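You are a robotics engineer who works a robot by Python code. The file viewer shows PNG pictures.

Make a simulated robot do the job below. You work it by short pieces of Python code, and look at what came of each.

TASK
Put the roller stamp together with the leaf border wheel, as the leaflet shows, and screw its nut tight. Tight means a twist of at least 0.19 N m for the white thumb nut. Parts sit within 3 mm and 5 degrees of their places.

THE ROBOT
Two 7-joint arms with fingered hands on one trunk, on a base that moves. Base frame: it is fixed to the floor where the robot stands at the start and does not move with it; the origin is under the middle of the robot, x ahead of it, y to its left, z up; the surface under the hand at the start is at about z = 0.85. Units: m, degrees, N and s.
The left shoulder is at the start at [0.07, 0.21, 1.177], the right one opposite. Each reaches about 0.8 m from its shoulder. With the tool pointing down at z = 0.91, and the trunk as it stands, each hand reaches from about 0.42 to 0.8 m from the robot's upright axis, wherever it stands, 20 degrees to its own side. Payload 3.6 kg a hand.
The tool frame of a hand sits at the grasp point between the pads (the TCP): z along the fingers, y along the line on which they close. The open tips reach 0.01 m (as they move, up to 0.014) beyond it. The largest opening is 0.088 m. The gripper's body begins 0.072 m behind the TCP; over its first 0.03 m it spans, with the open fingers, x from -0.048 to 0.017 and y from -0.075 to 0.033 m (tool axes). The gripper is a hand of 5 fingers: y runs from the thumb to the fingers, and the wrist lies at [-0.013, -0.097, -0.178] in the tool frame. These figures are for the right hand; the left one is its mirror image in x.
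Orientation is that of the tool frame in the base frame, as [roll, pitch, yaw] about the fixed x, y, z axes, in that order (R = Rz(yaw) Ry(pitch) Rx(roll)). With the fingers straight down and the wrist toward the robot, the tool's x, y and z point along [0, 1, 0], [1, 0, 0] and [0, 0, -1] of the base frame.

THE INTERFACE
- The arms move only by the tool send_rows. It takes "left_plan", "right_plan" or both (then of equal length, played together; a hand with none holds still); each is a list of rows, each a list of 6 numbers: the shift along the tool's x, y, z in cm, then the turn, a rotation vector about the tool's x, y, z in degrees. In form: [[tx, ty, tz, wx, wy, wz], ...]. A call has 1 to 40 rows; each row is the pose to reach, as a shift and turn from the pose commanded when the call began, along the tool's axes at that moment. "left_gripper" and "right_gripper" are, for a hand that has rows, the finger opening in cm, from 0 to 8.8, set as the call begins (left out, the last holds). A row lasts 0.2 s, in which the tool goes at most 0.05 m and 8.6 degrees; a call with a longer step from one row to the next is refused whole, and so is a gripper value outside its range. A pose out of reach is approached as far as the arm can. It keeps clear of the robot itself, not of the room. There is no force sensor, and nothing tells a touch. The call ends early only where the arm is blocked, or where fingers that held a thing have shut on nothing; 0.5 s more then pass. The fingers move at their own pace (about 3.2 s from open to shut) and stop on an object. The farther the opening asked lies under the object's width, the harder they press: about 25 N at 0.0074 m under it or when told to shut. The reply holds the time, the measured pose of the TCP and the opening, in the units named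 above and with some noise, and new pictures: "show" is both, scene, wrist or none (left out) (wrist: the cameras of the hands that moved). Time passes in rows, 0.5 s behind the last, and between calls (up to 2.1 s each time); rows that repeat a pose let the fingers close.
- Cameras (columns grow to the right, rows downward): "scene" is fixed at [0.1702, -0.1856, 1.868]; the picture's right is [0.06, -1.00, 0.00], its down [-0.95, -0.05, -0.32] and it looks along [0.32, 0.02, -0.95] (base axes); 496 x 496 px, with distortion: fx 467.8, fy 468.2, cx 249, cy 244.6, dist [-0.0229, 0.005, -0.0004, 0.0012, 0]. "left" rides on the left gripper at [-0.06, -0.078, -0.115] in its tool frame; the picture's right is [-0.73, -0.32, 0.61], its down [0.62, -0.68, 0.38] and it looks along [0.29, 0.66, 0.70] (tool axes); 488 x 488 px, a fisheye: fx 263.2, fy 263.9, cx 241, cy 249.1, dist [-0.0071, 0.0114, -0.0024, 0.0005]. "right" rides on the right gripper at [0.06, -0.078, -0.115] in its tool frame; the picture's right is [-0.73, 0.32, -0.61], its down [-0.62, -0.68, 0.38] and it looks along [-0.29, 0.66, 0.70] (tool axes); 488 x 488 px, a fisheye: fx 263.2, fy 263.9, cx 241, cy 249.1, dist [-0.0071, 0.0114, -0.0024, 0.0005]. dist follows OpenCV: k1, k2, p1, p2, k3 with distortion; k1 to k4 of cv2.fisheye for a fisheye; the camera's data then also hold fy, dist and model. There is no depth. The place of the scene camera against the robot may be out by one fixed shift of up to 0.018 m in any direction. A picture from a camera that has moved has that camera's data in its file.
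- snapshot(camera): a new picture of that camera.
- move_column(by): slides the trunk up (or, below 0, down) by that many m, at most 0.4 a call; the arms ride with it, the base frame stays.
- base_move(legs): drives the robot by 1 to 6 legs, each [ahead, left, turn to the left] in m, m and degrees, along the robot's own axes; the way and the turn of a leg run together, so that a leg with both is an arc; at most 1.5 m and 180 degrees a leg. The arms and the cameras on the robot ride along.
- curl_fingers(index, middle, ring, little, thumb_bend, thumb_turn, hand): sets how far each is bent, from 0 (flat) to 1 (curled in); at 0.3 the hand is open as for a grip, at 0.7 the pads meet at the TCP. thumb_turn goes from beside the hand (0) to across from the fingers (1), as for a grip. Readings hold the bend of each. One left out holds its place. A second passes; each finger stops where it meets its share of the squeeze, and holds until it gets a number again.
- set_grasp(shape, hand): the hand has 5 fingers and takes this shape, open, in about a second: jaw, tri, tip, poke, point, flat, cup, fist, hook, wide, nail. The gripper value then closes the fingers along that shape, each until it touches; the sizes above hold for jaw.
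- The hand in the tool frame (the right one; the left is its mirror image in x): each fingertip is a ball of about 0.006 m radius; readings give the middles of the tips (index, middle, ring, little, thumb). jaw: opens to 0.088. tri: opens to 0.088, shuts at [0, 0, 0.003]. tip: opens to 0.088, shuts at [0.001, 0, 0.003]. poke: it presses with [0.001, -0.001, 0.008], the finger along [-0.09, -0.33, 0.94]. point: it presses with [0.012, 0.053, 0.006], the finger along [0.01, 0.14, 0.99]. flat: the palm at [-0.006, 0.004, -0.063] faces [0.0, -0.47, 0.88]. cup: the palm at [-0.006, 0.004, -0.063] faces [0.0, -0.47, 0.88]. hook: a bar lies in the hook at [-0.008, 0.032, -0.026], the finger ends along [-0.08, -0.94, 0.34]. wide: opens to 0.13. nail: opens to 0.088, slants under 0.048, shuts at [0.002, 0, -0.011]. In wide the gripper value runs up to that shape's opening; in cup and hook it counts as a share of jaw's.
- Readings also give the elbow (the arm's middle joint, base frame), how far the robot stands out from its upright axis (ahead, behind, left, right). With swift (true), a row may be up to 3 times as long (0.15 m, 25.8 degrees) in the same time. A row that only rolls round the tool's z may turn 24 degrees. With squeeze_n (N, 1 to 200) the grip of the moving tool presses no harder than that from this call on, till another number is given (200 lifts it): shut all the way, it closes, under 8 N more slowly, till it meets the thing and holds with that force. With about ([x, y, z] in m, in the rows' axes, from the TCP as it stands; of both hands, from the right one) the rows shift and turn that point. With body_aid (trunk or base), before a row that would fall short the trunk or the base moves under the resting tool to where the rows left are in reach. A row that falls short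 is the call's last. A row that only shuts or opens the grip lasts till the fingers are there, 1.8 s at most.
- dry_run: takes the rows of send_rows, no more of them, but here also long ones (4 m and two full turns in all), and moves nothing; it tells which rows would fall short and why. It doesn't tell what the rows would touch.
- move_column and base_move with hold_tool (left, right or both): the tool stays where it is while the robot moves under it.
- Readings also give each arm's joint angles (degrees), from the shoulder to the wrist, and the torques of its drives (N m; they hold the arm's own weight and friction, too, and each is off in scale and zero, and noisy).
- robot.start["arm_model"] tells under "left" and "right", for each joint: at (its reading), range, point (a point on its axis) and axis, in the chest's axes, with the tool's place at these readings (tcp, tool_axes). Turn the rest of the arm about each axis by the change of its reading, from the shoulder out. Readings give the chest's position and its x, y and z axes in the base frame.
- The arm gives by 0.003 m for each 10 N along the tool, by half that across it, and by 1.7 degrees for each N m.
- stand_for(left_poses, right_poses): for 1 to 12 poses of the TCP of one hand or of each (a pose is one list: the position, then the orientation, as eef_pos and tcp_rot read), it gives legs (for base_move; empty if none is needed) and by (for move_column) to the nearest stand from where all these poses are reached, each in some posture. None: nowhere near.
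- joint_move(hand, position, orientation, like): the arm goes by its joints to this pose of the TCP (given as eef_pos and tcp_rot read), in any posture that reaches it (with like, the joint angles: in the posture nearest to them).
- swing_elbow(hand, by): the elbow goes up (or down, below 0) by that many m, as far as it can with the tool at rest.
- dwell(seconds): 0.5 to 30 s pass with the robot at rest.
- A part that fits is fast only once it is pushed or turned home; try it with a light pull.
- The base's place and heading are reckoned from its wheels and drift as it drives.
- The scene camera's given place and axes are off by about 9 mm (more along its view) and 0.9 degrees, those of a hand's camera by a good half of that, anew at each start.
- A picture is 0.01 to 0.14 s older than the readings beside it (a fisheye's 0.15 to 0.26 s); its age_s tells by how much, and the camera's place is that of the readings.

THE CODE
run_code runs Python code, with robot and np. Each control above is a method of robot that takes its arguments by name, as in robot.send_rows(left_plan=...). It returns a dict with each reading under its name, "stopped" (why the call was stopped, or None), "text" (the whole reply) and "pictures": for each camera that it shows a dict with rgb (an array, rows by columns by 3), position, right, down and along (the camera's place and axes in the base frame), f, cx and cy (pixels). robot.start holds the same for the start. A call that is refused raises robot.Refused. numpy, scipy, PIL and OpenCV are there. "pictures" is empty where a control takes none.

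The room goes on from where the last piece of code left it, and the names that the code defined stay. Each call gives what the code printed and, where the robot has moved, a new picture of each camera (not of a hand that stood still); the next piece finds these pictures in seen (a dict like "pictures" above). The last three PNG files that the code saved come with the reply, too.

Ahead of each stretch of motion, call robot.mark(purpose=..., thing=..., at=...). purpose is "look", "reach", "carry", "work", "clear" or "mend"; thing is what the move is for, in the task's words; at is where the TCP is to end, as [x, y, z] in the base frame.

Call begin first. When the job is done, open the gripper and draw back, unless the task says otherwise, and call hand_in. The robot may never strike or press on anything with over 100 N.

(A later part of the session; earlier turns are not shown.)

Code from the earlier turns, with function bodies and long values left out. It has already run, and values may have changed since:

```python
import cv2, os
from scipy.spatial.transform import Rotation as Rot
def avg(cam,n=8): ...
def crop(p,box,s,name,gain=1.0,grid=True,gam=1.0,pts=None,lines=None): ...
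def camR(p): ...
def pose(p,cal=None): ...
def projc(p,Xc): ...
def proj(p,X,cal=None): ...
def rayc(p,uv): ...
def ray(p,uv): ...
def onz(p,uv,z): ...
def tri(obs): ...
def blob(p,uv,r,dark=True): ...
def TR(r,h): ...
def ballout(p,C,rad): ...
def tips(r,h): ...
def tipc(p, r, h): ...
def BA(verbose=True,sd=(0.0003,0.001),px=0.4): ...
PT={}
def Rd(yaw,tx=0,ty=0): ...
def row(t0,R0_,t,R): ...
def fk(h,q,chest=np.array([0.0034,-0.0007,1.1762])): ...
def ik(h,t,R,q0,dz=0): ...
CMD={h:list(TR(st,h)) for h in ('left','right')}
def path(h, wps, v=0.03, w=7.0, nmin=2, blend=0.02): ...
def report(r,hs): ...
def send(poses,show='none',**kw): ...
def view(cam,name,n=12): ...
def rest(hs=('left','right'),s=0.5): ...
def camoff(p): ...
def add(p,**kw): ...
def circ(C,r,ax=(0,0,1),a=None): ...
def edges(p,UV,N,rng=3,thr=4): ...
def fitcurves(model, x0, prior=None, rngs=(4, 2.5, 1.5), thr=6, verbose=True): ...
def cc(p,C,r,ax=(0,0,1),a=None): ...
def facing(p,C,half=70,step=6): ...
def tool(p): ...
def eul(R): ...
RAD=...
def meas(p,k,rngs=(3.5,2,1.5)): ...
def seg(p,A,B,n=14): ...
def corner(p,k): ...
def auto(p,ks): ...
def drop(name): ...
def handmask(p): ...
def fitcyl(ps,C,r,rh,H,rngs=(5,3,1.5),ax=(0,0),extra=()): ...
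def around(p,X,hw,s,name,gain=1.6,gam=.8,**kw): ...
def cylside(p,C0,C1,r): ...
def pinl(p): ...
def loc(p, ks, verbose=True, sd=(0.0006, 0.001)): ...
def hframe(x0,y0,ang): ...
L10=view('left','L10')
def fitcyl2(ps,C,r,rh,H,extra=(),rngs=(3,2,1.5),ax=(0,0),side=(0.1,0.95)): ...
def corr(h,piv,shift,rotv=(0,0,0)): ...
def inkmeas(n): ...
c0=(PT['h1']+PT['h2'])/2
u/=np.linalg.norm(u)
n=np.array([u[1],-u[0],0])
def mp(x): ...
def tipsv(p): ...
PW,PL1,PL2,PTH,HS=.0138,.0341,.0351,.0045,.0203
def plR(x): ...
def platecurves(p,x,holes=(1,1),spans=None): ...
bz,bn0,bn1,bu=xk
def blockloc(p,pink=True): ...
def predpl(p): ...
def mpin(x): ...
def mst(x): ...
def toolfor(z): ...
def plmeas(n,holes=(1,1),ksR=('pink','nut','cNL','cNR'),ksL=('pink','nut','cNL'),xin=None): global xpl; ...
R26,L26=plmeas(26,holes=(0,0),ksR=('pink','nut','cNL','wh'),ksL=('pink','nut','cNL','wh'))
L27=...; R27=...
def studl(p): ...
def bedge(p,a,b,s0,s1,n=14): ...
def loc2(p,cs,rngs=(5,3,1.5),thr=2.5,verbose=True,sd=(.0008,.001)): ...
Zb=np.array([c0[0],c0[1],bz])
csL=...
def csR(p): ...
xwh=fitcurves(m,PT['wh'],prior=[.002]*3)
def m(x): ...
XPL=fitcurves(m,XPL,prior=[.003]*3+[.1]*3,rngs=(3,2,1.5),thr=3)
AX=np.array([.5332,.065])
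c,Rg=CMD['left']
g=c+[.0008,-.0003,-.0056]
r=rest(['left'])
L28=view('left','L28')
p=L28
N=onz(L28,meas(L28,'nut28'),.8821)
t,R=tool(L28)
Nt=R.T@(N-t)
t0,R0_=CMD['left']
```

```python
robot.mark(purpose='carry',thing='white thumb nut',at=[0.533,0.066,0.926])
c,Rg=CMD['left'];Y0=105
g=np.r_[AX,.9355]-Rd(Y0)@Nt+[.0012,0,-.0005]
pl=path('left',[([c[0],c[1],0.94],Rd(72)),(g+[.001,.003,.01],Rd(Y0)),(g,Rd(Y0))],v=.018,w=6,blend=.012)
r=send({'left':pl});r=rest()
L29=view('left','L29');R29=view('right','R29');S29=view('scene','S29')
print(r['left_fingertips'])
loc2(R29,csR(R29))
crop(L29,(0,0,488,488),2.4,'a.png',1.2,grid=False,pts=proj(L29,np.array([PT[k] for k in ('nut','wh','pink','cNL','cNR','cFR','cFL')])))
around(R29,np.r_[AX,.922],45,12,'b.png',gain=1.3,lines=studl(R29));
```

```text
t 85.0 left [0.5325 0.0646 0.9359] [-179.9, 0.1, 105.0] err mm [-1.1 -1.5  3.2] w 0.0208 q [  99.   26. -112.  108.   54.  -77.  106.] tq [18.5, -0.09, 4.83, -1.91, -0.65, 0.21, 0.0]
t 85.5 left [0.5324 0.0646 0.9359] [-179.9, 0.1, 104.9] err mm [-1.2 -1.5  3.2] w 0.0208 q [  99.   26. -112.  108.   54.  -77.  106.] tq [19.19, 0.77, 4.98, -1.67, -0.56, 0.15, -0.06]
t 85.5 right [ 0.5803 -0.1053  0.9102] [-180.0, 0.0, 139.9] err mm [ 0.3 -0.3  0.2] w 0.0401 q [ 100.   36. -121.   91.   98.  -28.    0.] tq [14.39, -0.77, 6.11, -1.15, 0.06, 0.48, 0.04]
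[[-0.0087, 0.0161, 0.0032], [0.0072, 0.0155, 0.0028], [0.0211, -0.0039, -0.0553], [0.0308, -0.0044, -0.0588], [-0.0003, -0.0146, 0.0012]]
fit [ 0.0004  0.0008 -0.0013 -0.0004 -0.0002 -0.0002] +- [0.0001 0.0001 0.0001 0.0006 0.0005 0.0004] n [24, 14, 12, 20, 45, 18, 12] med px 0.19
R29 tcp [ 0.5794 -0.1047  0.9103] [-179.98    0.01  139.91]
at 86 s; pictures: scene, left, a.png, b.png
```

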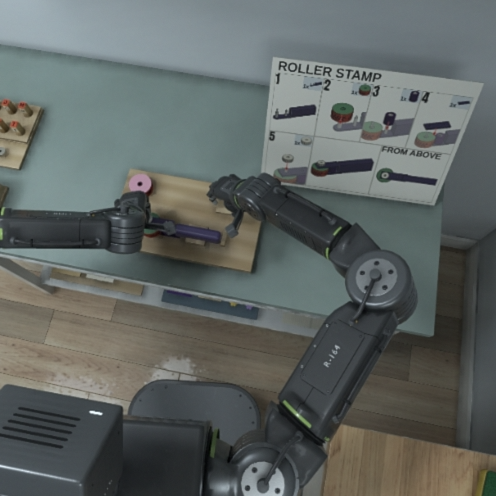

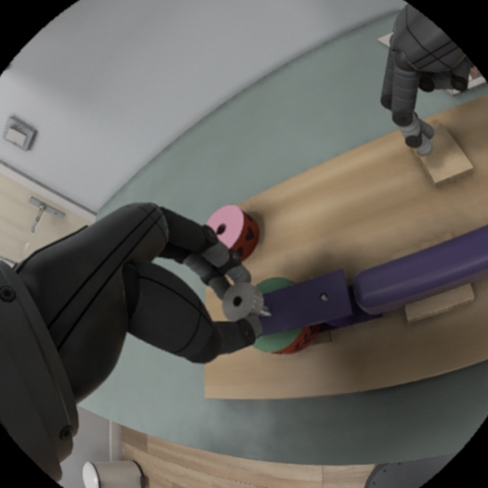

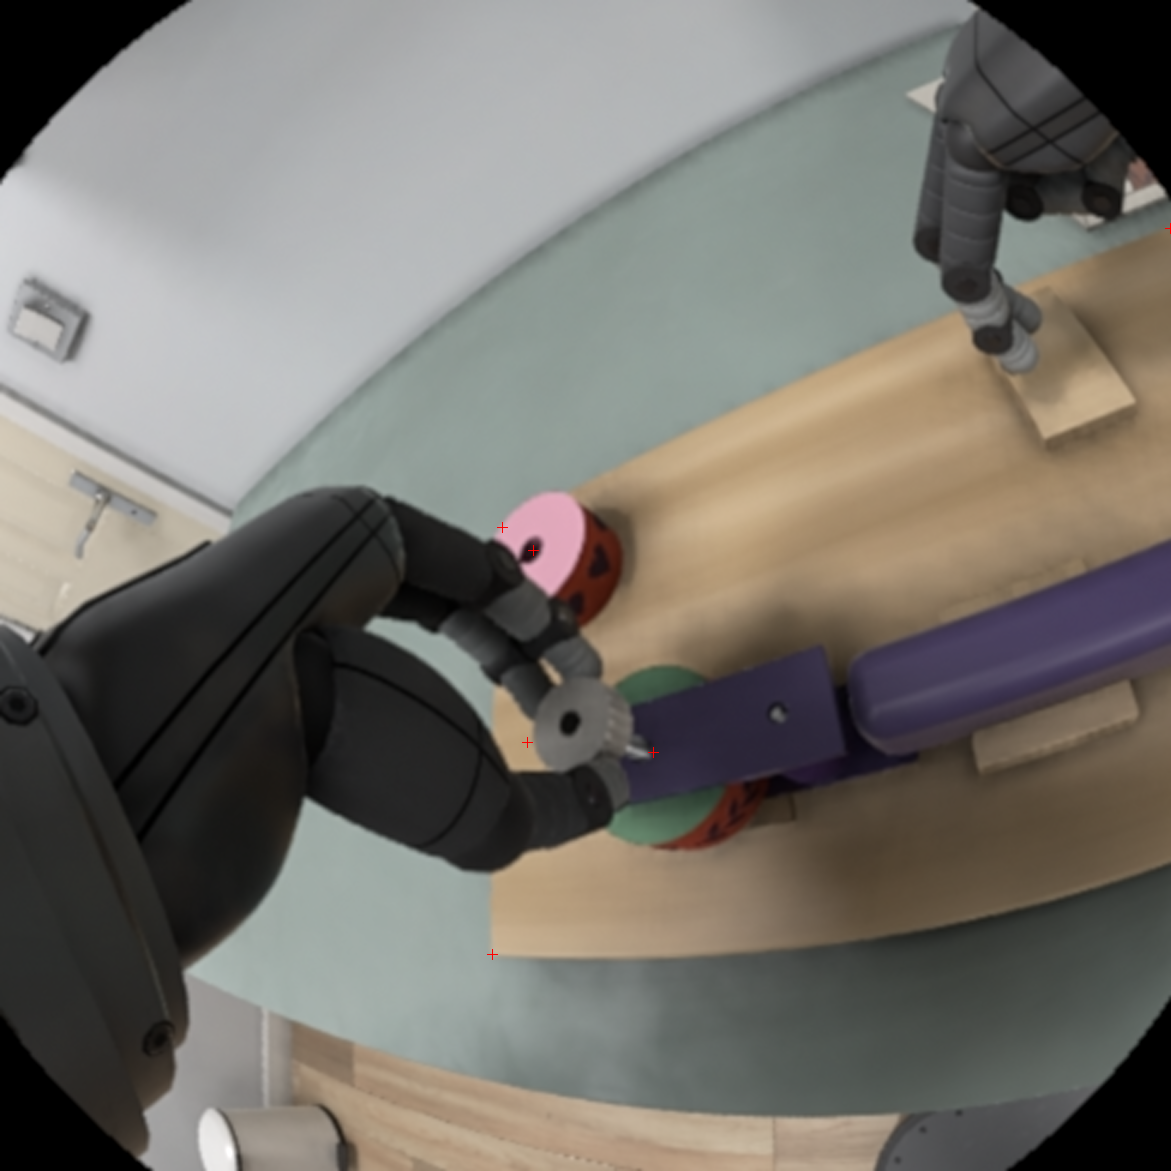

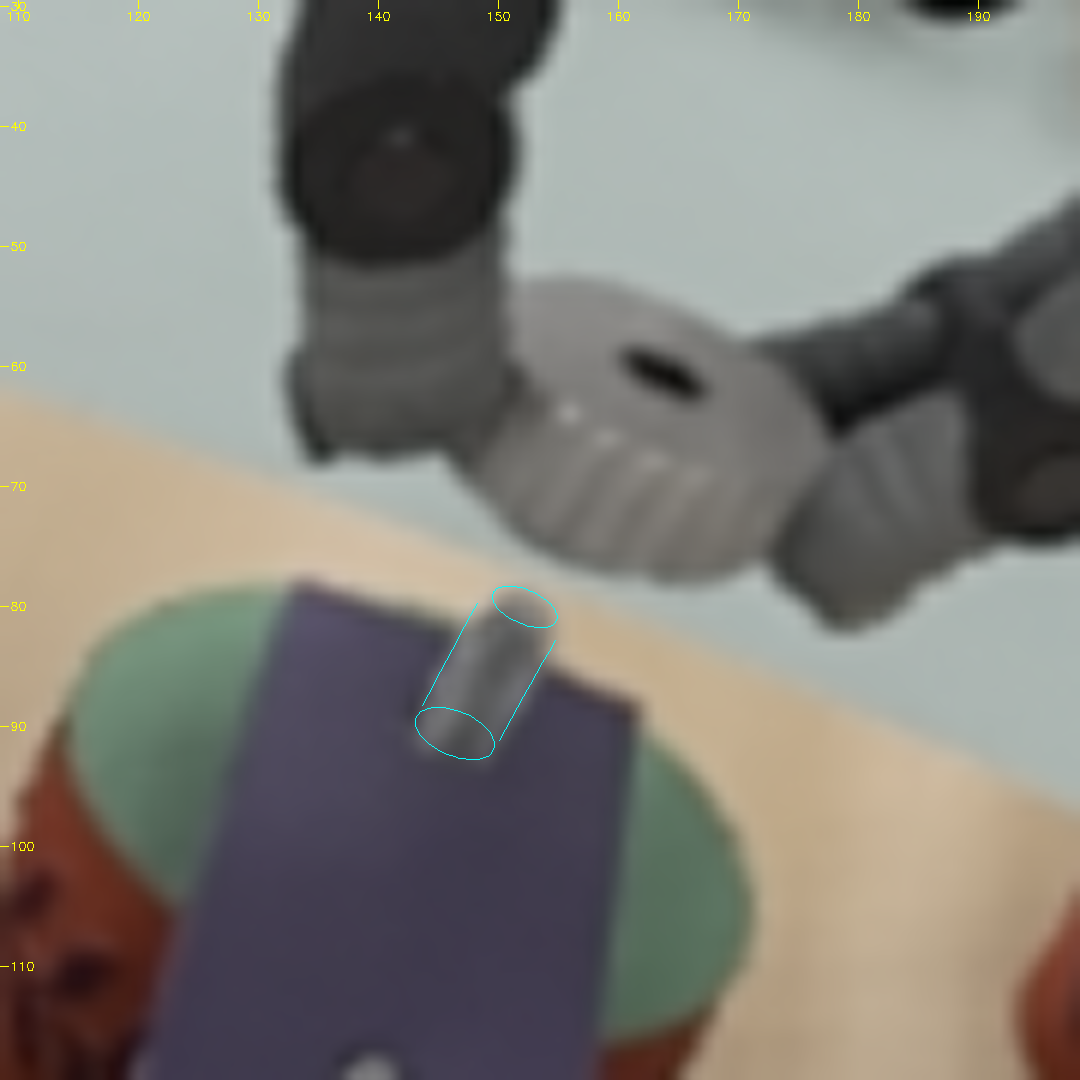

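```python
HM=np.zeros((488,488),np.uint8)
cv2.fillPoly(HM,[np.array([(0,245),(120,195),(165,195),(215,215),(245,250),(272,285),(274,345),(255,360),(215,378),(170,378),(125,365),(80,420),(70,488),(0,488)])],1)
def csLf(p):
    p['mask']=HM>0
    cs=[bedge(p,'cNL','cNR',.02,.75,30),bedge(p,'cNL','cFL',.02,.6,20),bedge(p,'cFL','cFR',.28,.6),cc(p,xwh,.0262,a=np.arange(-55,222,5)),cc(p,PT['pink'],.0262),seg(p,Zb+u*bu,Zb+u*bu-n*.024,8),seg(p,Zb+n*bn0+u*.015,Zb+n*bn0-u*.015,8)]+platecurves(p,XPL,(0,0),{'-x':None,'+y':(.0,.03)})
    out=[]
    for _,A,B in cs:
        uv=proj(p,A);ok=(uv.min(1)>6)&(uv.max(1)<481)&(np.hypot(uv[:,0]-241,uv[:,1]-249)<270)
        if ok.sum()>1: out.append((p,A[ok],B[ok]))
    return out
def locL(p,verbose=True):
    loc2(p,csLf(p),verbose=verbose);p.pop('mask')
def nutcurves(p,x,H=.009):
    a=np.array([x[3],x[4],1]);a/=np.linalg.norm(a)
    return [cc(p,x[:3],.0028,a,a=np.arange(0,360,12)),cc(p,x[:3],.0119,a,a=FA[p['cam']]+180),cc(p,x[:3]-a*x[5],.0119,a,a=FA[p['cam']][3:-3])]
FA={}
def nutfit(Lv,Rv,C,show=True):
    for p in (Lv,Rv): FA[p['cam']]=facing(p,C,84,6)
    uvL=blob(Lv,proj(Lv,C)[0],7.5);uvR=blob(Rv,proj(Rv,C)[0],4.5);C,e=tri([(Lv,uvL),(Rv,uvR)]);print('hole',C,e)
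    x=fitcurves(lambda x:nutcurves(Lv,x)+nutcurves(Rv,x),[*C,0,0,.009],prior=[.003]*3+[.1,.1,.001],rngs=(2.5,1.5),thr=2.5)
    around(Lv,C,45,10,'a.png',gain=1.5,lines=[proj(Lv,c[1]) for c in nutcurves(Lv,x)]+studl(Lv)[1:]);
    around(Rv,np.r_[AX,.922],35,14,'b.png',gain=1.5,lines=[proj(Rv,c[1]) for c in nutcurves(Rv,x)]);
    return x
locL(L29);t,R=tool(L29);print('pred',t+R@Nt)
xn=nutfit(L29,R29,t+R@Nt);print(R.T@(xn[:3]-t))
for p in (L27,R27): FA[p['cam']]=facing(p,PT['nut'],84,6)
fitcurves(lambda x:nutcurves(L27,np.r_[x[:2],.8821,0,0,x[2]]),[*PT['nut'][:2],.009],thr=2)
```

```text
fit [ 0.0003 -0.0002 -0.0008  0.      0.0002  0.0002] +- [0.0001 0.0001 0.0001 0.0004 0.0005 0.0004] n [26, 3, 14, 21, 20, 8, 8, 6, 10, 0] med px 0.13
L29 tcp [0.5326 0.067  0.9345] [-179.91    0.01  104.86]
pred [0.5333 0.0659 0.9367]
hole [0.5337 0.066  0.9366] [[-0.1, -0.1], [-0.1, 0.0]]
fit [0.5334 0.0657 0.9367 0.0075 0.0048 0.0091] +- [0.0001 0.0001 0.0001 0.0076 0.0068 0.0001] n [30, 27, 16, 30, 27, 23] med px 0.12
[-0.0014  0.0005 -0.0023]
fit [0.5615 0.126  0.0093] +- [0.0001 0.0001 0.0002] n [30, 29, 22] med px 0.20
at 86 s; pictures: a.png, b.png
```

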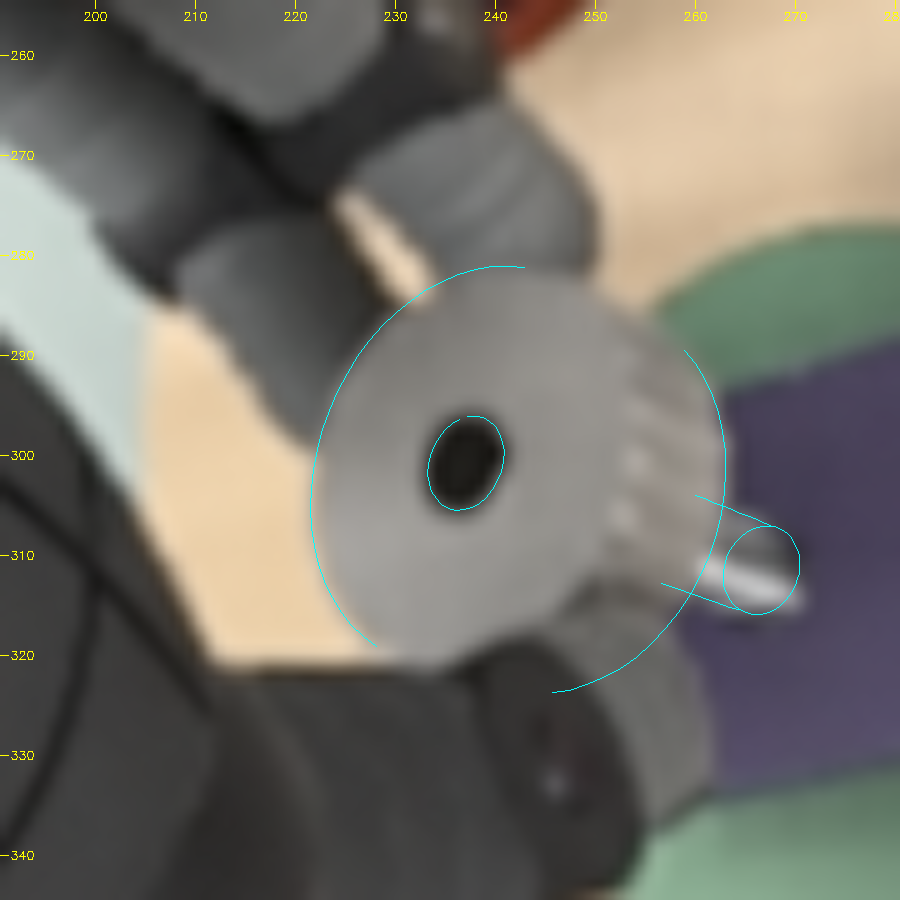

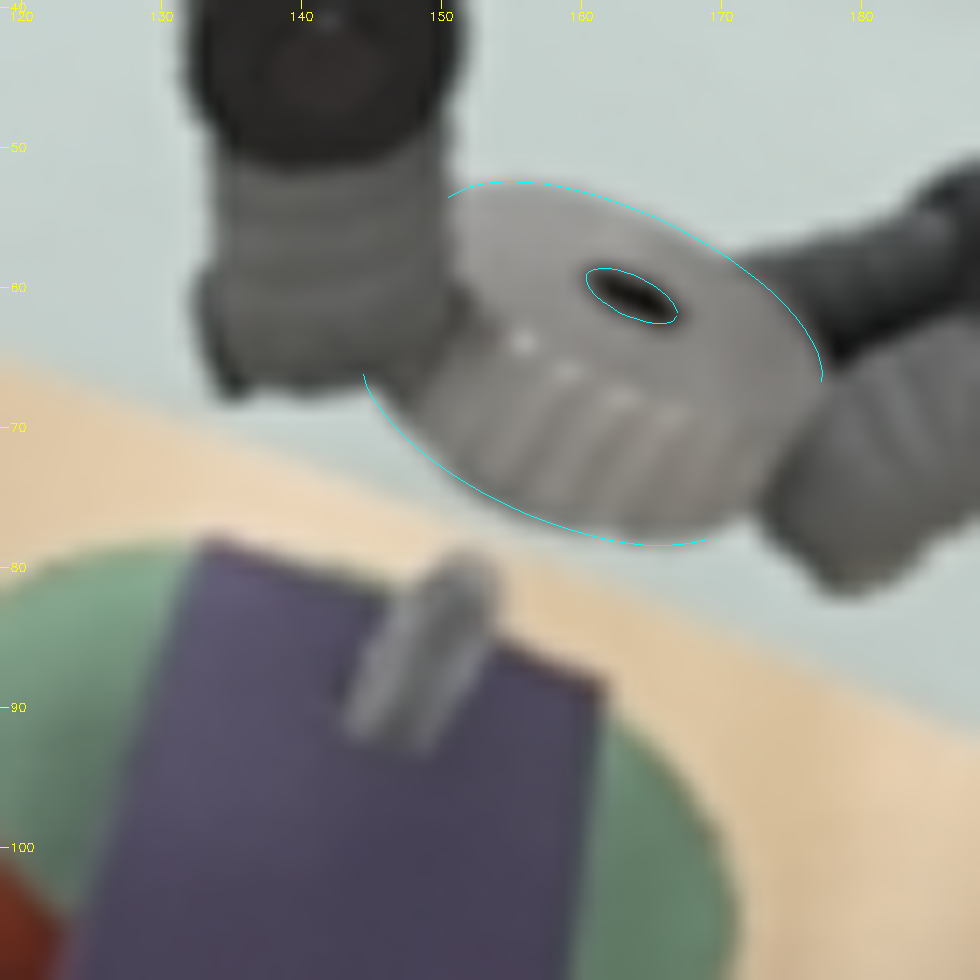

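```python
AX=np.array([.5331,.0650]);Nt=R.T@(xn[:3]-t)
def nutmeas(k,C=None):
    Lv=view('left','L%d'%k);Rv=view('right','R%d'%k);locL(Lv,False);loc2(Rv,csR(Rv),verbose=False)
    t,R=tool(Lv);x=nutfit(Lv,Rv,t+R@Nt if C is None else C)
    print('tcp',t,eul(R),'cmd err',np.round((t-CMD['left'][0])*1e3,1),'nut in tool',R.T@(x[:3]-t),'off axis',np.round((x[:2]-AX)*1e3,2))
    return Lv,Rv,x
c,Rg=CMD['left'];g=c+[-.0003,-.0006,-.0058]
r=send({'left':path('left',[(g,Rg)],v=.002)});r=rest(['left'])
L30,R30,xn=nutmeas(30)
```

```text
t 86.6 left [0.5317 0.0644 0.9299] [-179.9, 0.2, 104.9] err mm [-1.6 -1.1  3. ] w 0.0205 q [ 104.   23. -119.  108.   57.  -72.  110.] tq [19.74, 0.05, 4.49, -1.71, -0.54, 0.18, 0.03]
t 87.1 left [0.5318 0.0645 0.93  ] [-179.9, 0.2, 104.9] err mm [-1.5 -1.   3.1] w 0.021 q [ 104.   23. -119.  108.   57.  -72.  110.] tq [19.21, 0.52, 4.79, -1.84, -0.6, 0.13, -0.04]
hole [0.5333 0.0648 0.9305] [[-0.0, -0.0], [-0.0, 0.0]]
fit [ 0.5331  0.0645  0.9307  0.0084 -0.0198  0.009 ] +- [0.0001 0.0001 0.0001 0.008  0.0075 0.0001] n [30, 28, 17, 30, 27, 16] med px 0.11
tcp [0.5321 0.0658 0.9285] [-179.8     0.09  104.79] cmd err [-1.2  0.3  1.6] nut in tool [-0.0015  0.0007 -0.0022] off axis [ 0.03 -0.46]
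at 87 s; pictures: scene, left, a.png, b.png
```

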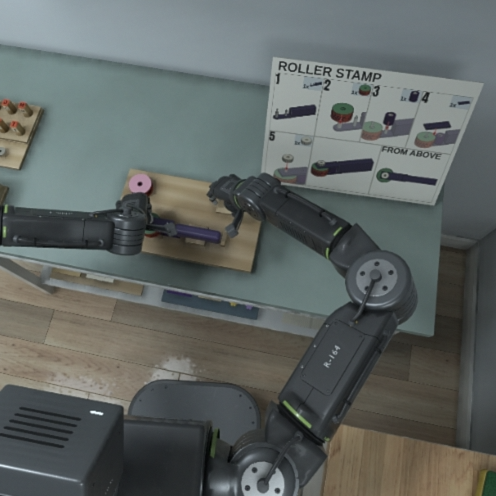

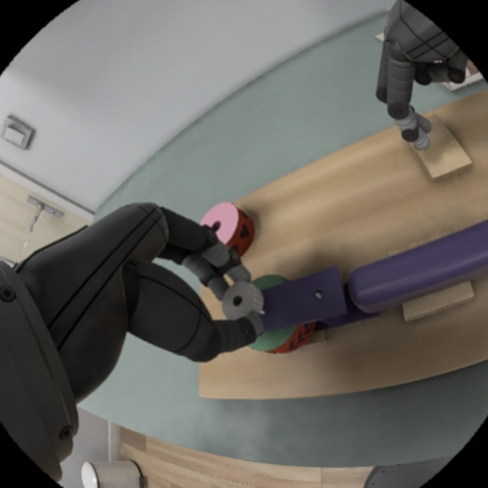

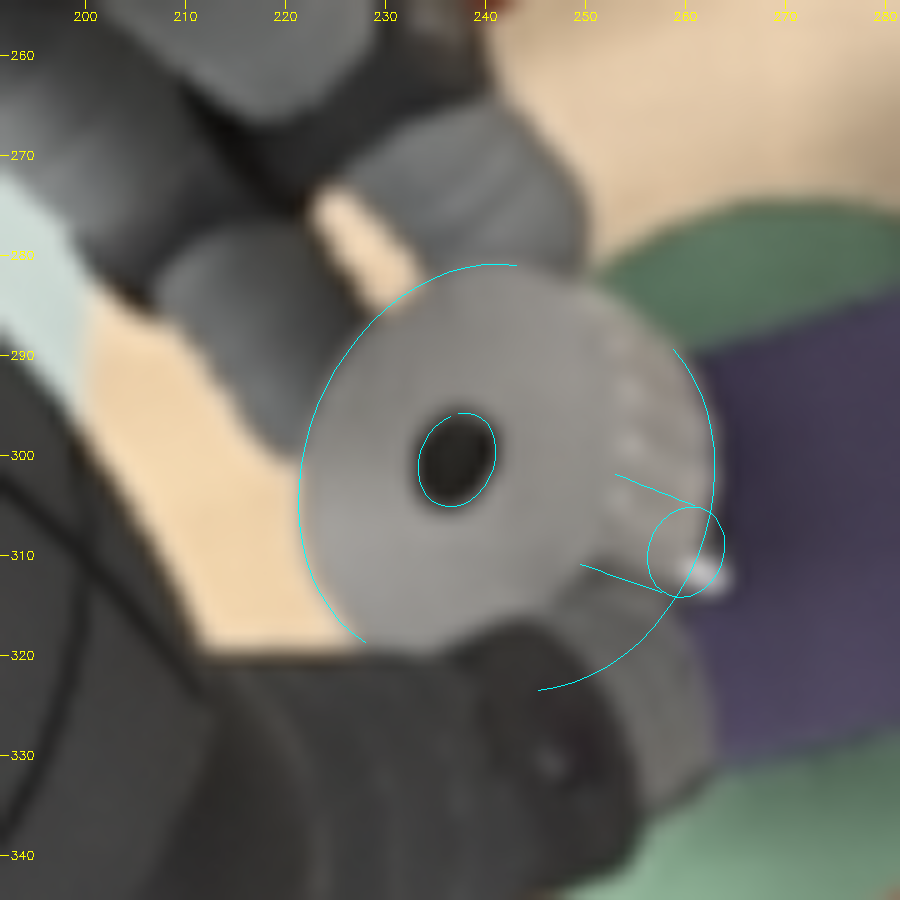

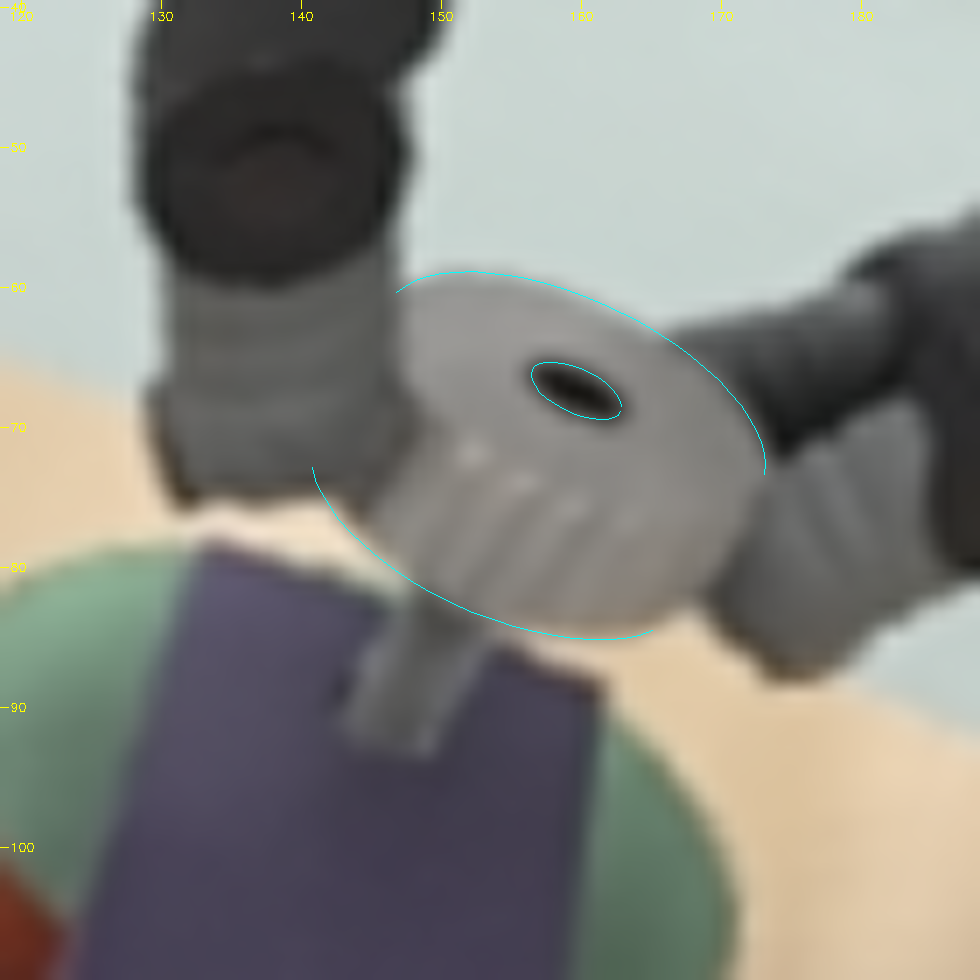

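```python
c,Rg=CMD['left'];g=c+[0,.0001,-.003]
r=send({'left':path('left',[(g,Rg)],v=.001)});r=rest(['left']);print(r['left_fingertips'])
L31,R31,xn=nutmeas(31)
```

```text
t 88.6 left [0.5323 0.0658 0.9243] [-179.9, 0.1, 104.9] err mm [-1.   0.2  0.4] w 0.0215 q [ 104.   23. -120.  107.   56.  -72.  110.] tq [19.94, 0.15, 4.67, -2.07, -0.54, 0.07, -0.05]
t 89.1 left [0.5323 0.0658 0.9245] [-179.9, 0.1, 104.9] err mm [-1.   0.2  0.6] w 0.0214 q [ 104.   23. -120.  107.   56.  -72.  110.] tq [19.38, 0.76, 4.59, -1.7, -0.58, 0.09, -0.04]
[[-0.0074, 0.0166, 0.0022], [0.0075, 0.0154, 0.0027], [0.0211, -0.0039, -0.0553], [0.0308, -0.0044, -0.0588], [-0.0002, -0.015, 0.0025]]
hole [0.5335 0.066  0.926 ] [[-0.0, -0.1], [-0.1, 0.0]]
fit [ 0.5332  0.0657  0.9262 -0.0141  0.0226  0.0091] +- [0.0001 0.0001 0.0001 0.0082 0.0069 0.0001] n [30, 27, 18, 30, 26, 22] med px 0.12
tcp [0.5324 0.0662 0.924 ] [-179.86   -0.01  104.82] cmd err [-1.   0.6  0.1] nut in tool [-0.0007  0.0007 -0.0022] off axis [0.11 0.69]
at 89 s; pictures: scene, left, a.png, b.png
```

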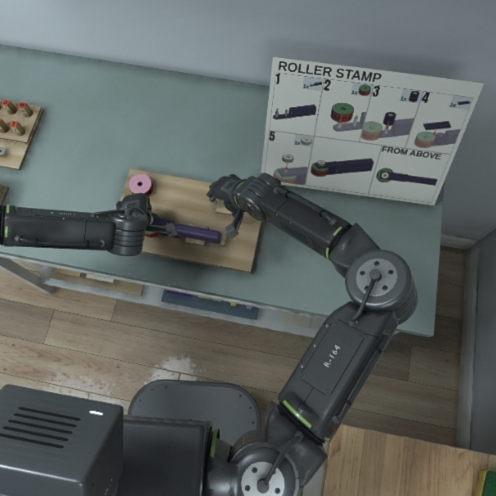

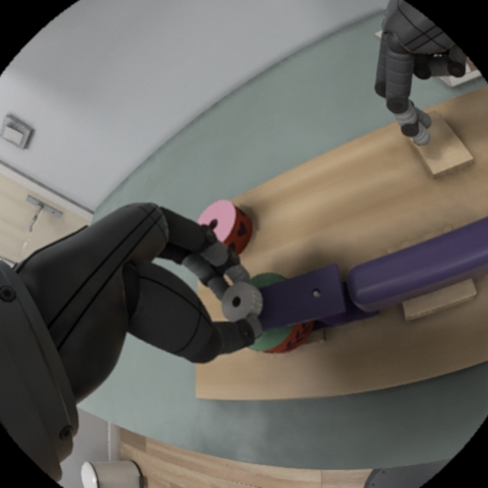

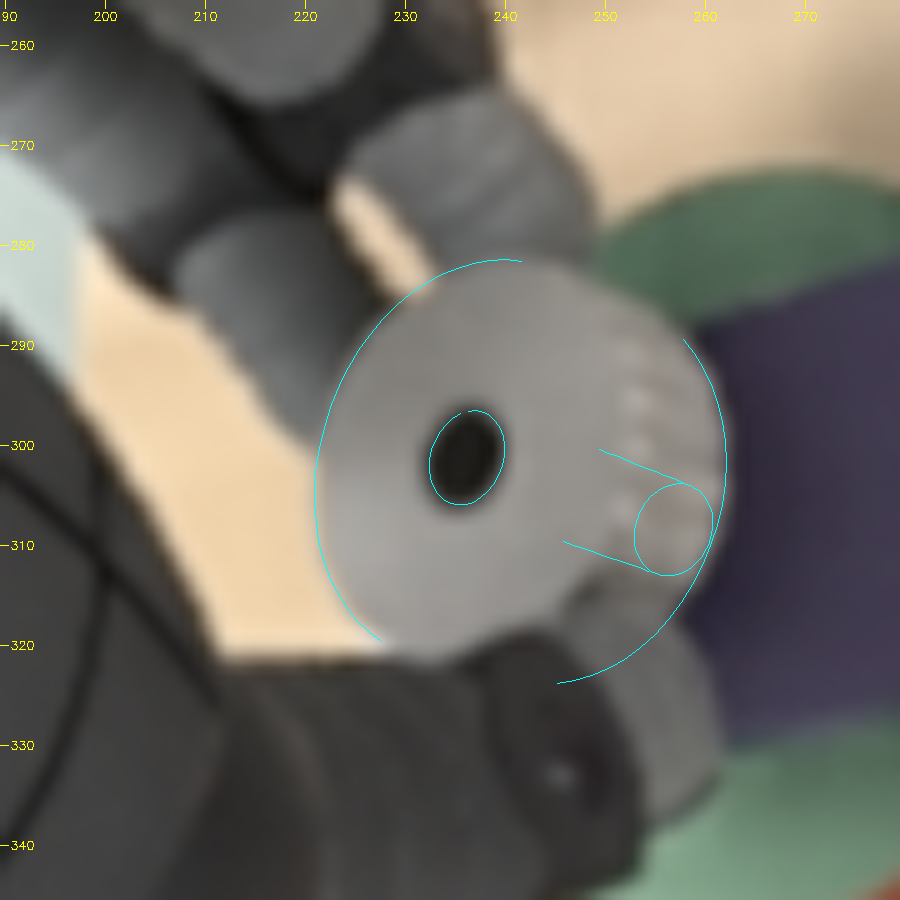

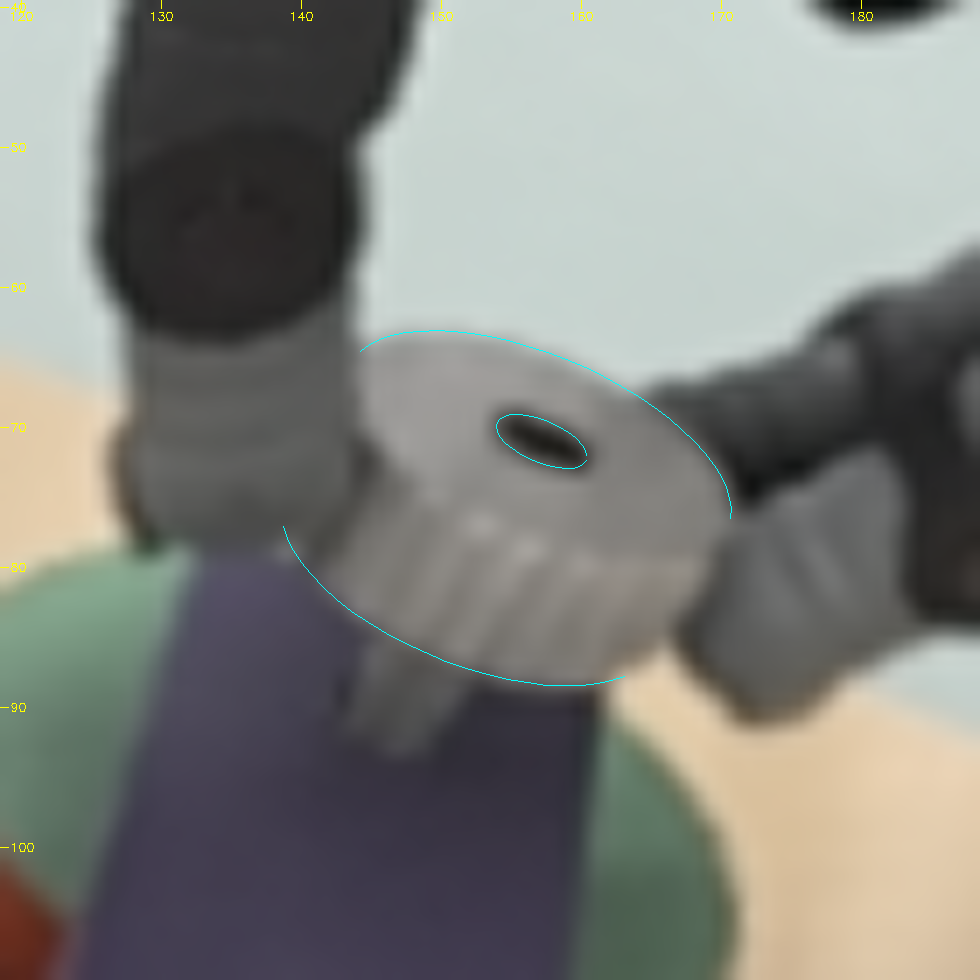

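```python
c,Rg=CMD['left'];g=c+[0,-.0003,-.003]
r=send({'left':path('left',[(g,Rg)],v=.001)});r=rest(['left']);print(r['left_fingertips'])
L32,R32,xn=nutmeas(32)
```

```text
t 90.5 left [0.5319 0.0654 0.9219] [-179.9, 0.2, 104.9] err mm [-1.4  0.1  1. ] w 0.0209 q [ 103.   23. -120.  107.   56.  -71.  111.] tq [18.59, 0.99, 4.53, -1.75, -0.65, 0.05, 0.02]
t 91.0 left [0.5318 0.0654 0.9217] [-179.9, 0.2, 104.9] err mm [-1.5  0.1  0.8] w 0.021 q [ 103.   23. -120.  107.   56.  -71.  111.] tq [19.26, 0.63, 4.53, -1.94, -0.59, 0.03, -0.04]
[[-0.006, 0.0163, 0.003], [0.008, 0.0148, 0.0027], [0.0211, -0.0039, -0.0553], [0.0308, -0.0044, -0.0588], [-0.0002, -0.015, 0.0025]]
hole [0.5334 0.0659 0.9238] [[0.0, 0.1], [0.0, -0.0]]
fit [0.5332 0.0657 0.9239 0.0144 0.0312 0.009 ] +- [0.0001 0.0001 0.0001 0.0074 0.0067 0.0001] n [30, 27, 17, 30, 27, 20] med px 0.10
tcp [0.5326 0.0663 0.9216] [-179.8    -0.01  104.8 ] cmd err [-0.8  1.   0.6] nut in tool [-0.0008  0.0004 -0.0024] off axis [0.11 0.67]
at 91 s; pictures: scene, a.png, b.png
```

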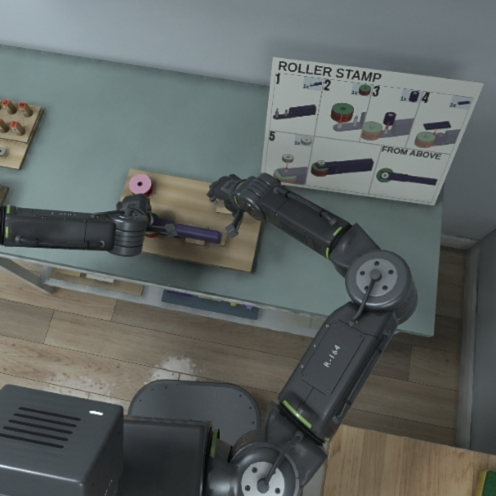

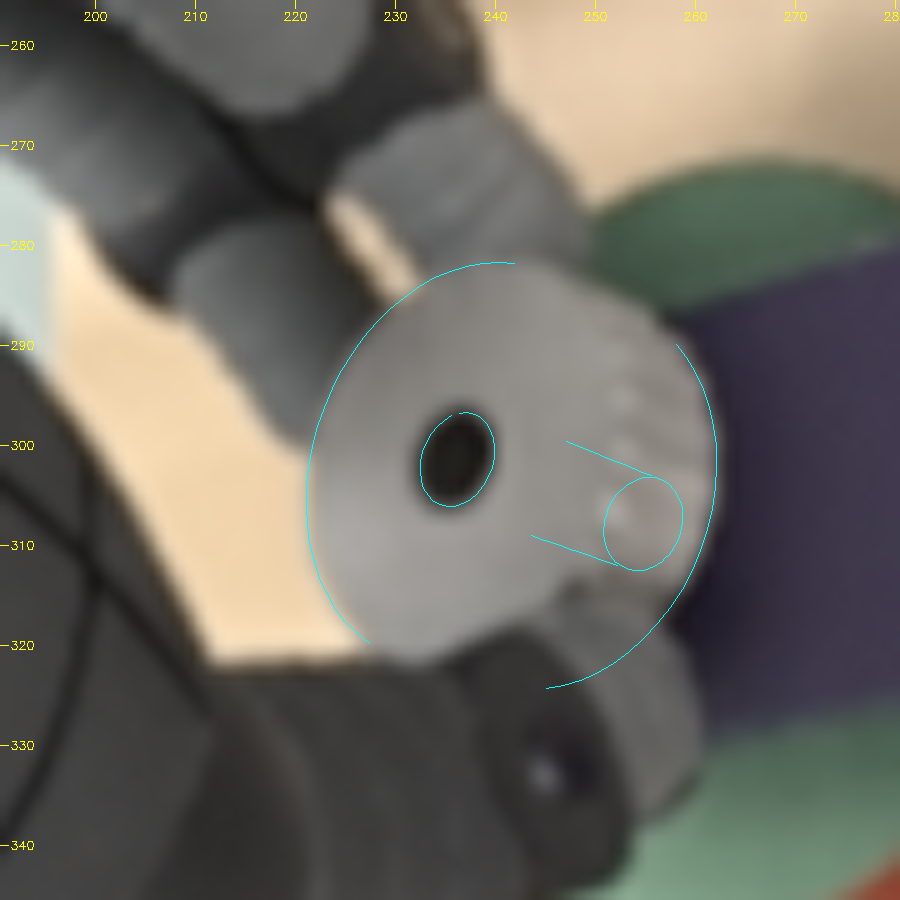

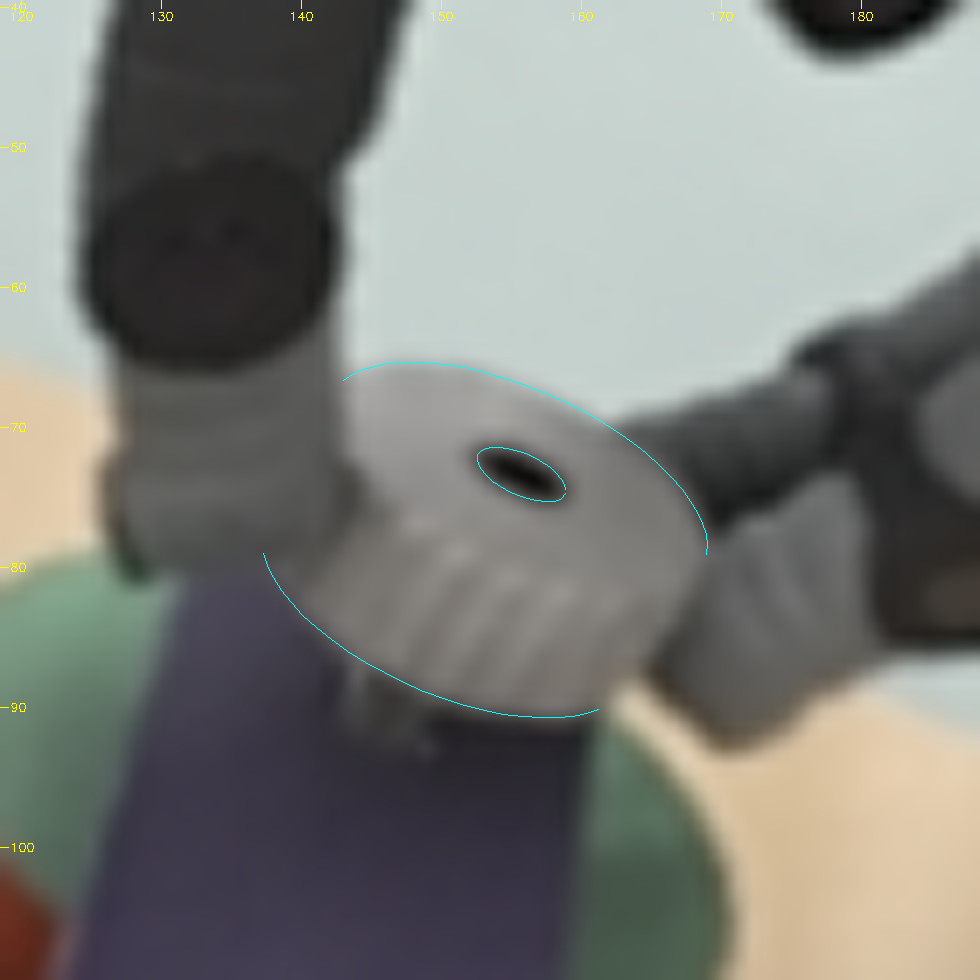

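```python
c,Rg=CMD['left'];g=c+[0,-.0004,-.0025]
r=send({'left':path('left',[(g,Rg)],v=.001)});r=rest(['left']);print(r['left_fingertips'])
L33,R33,xn=nutmeas(33)
```

```text
t 91.8 left [0.5311 0.0645 0.921 ] [-179.9, 0.2, 104.9] err mm [-2.2 -0.4  2.6] w 0.021 q [ 103.   23. -120.  107.   56.  -72.  111.] tq [19.04, -0.26, 4.71, -1.22, -0.5, 0.06, -0.01]
t 92.3 left [0.5309 0.0645 0.921 ] [-179.9, 0.2, 104.9] err mm [-2.4 -0.4  2.6] w 0.021 q [ 103.   23. -120.  107.   56.  -72.  111.] tq [19.6, 0.16, 4.99, -1.63, -0.41, 0.18, -0.02]
[[-0.006, 0.0163, 0.003], [0.008, 0.0148, 0.0027], [0.0211, -0.0039, -0.0553], [0.0308, -0.0044, -0.0588], [-0.0002, -0.015, 0.0025]]
hole [0.5328 0.0656 0.9223] [[0.1, 0.3], [0.2, -0.0]]
fit [ 0.5328  0.0655  0.9223 -0.0237  0.0103  0.0093] +- [0.0001 0.0001 0.0001 0.0085 0.0072 0.0001] n [30, 27, 18, 30, 27, 23] med px 0.11
tcp [0.532  0.0658 0.9206] [-179.69   -0.01  104.89] cmd err [-1.3  0.9  2.2] nut in tool [-0.0004  0.0006 -0.0017] off axis [-0.34  0.55]
at 92 s; pictures: scene, a.png, b.png
```

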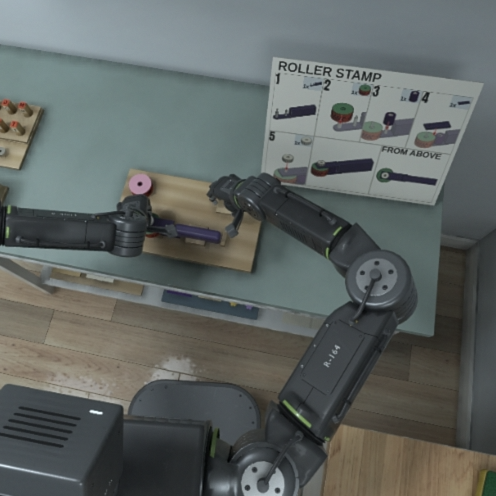

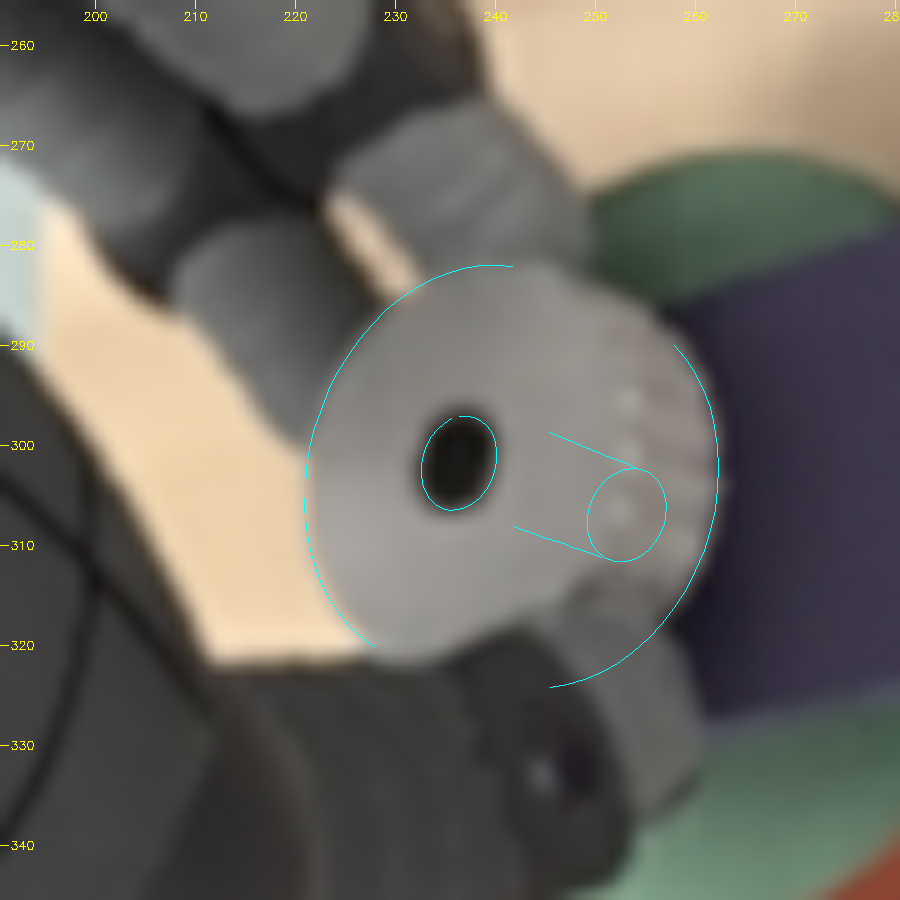

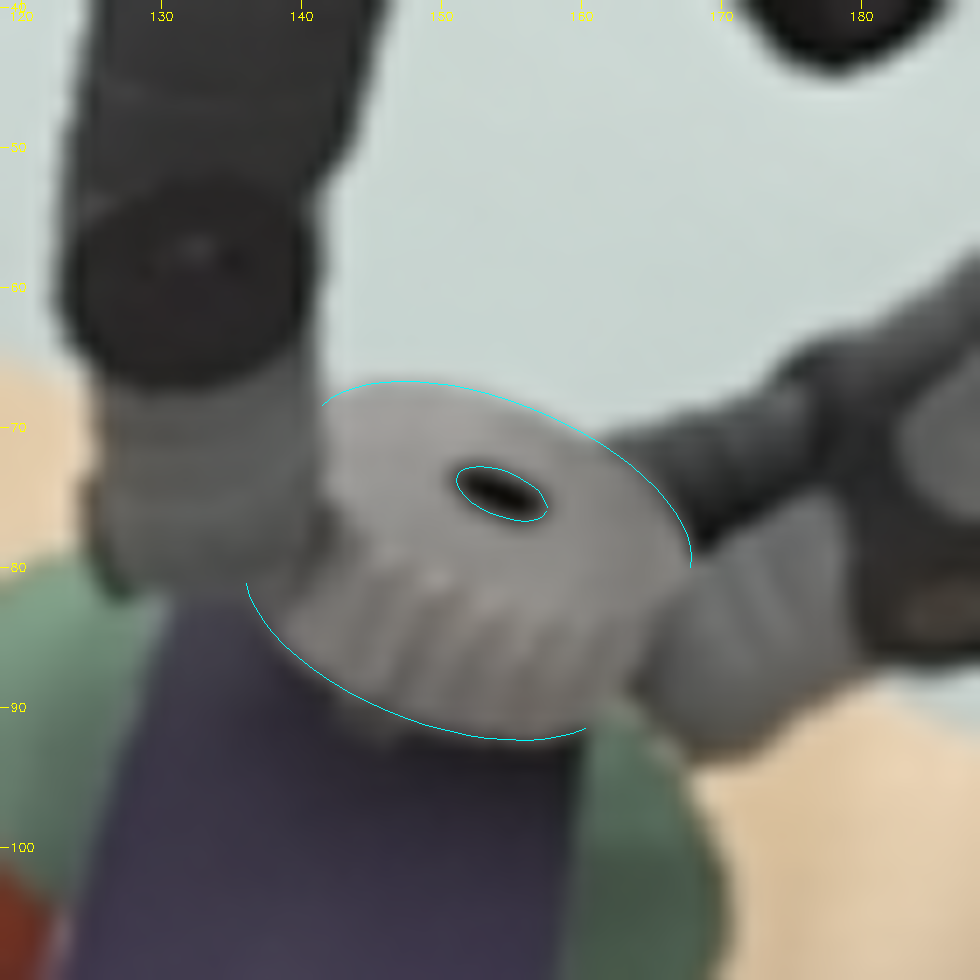

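```python
c,Rg=CMD['left'];g=c+[0,-.0002,-.002]
r=send({'left':path('left',[(g,Rg)],v=.001)});r=rest(['left']);print(r['left_fingertips'])
L34,R34,xn=nutmeas(34)
```

```text
t 93.1 left [0.5317 0.064  0.9198] [-180.0, 0.2, 104.9] err mm [-1.6 -0.7  3.4] w 0.0211 q [ 103.   22. -120.  107.   56.  -72.  111.] tq [16.29, -0.58, 4.1, -1.34, -0.17, 0.5, -0.05]
t 93.6 left [0.5318 0.0639 0.9197] [-180.0, 0.2, 104.9] err mm [-1.5 -0.8  3.3] w 0.0209 q [ 103.   22. -120.  107.   56.  -72.  111.] tq [17.04, -0.34, 4.18, -1.01, -0.03, 0.48, -0.02]
[[-0.006, 0.0163, 0.003], [0.008, 0.0148, 0.0027], [0.0211, -0.0039, -0.0553], [0.0308, -0.0044, -0.0588], [0.0011, -0.0159, 0.0025]]
hole [0.5332 0.0654 0.9221] [[0.0, 0.1], [0.1, -0.0]]
fit [ 0.5331  0.0653  0.9222 -0.011   0.0137  0.0092] +- [0.0001 0.0001 0.0001 0.0079 0.0067 0.0001] n [30, 27, 17, 30, 25, 21] med px 0.10
tcp [0.5327 0.0656 0.919 ] [-179.88    0.13  104.78] cmd err [-0.6  0.9  2.6] nut in tool [-0.0004  0.0003 -0.0032] off axis [0.03 0.3 ]
at 94 s; pictures: scene, a.png, b.png
```

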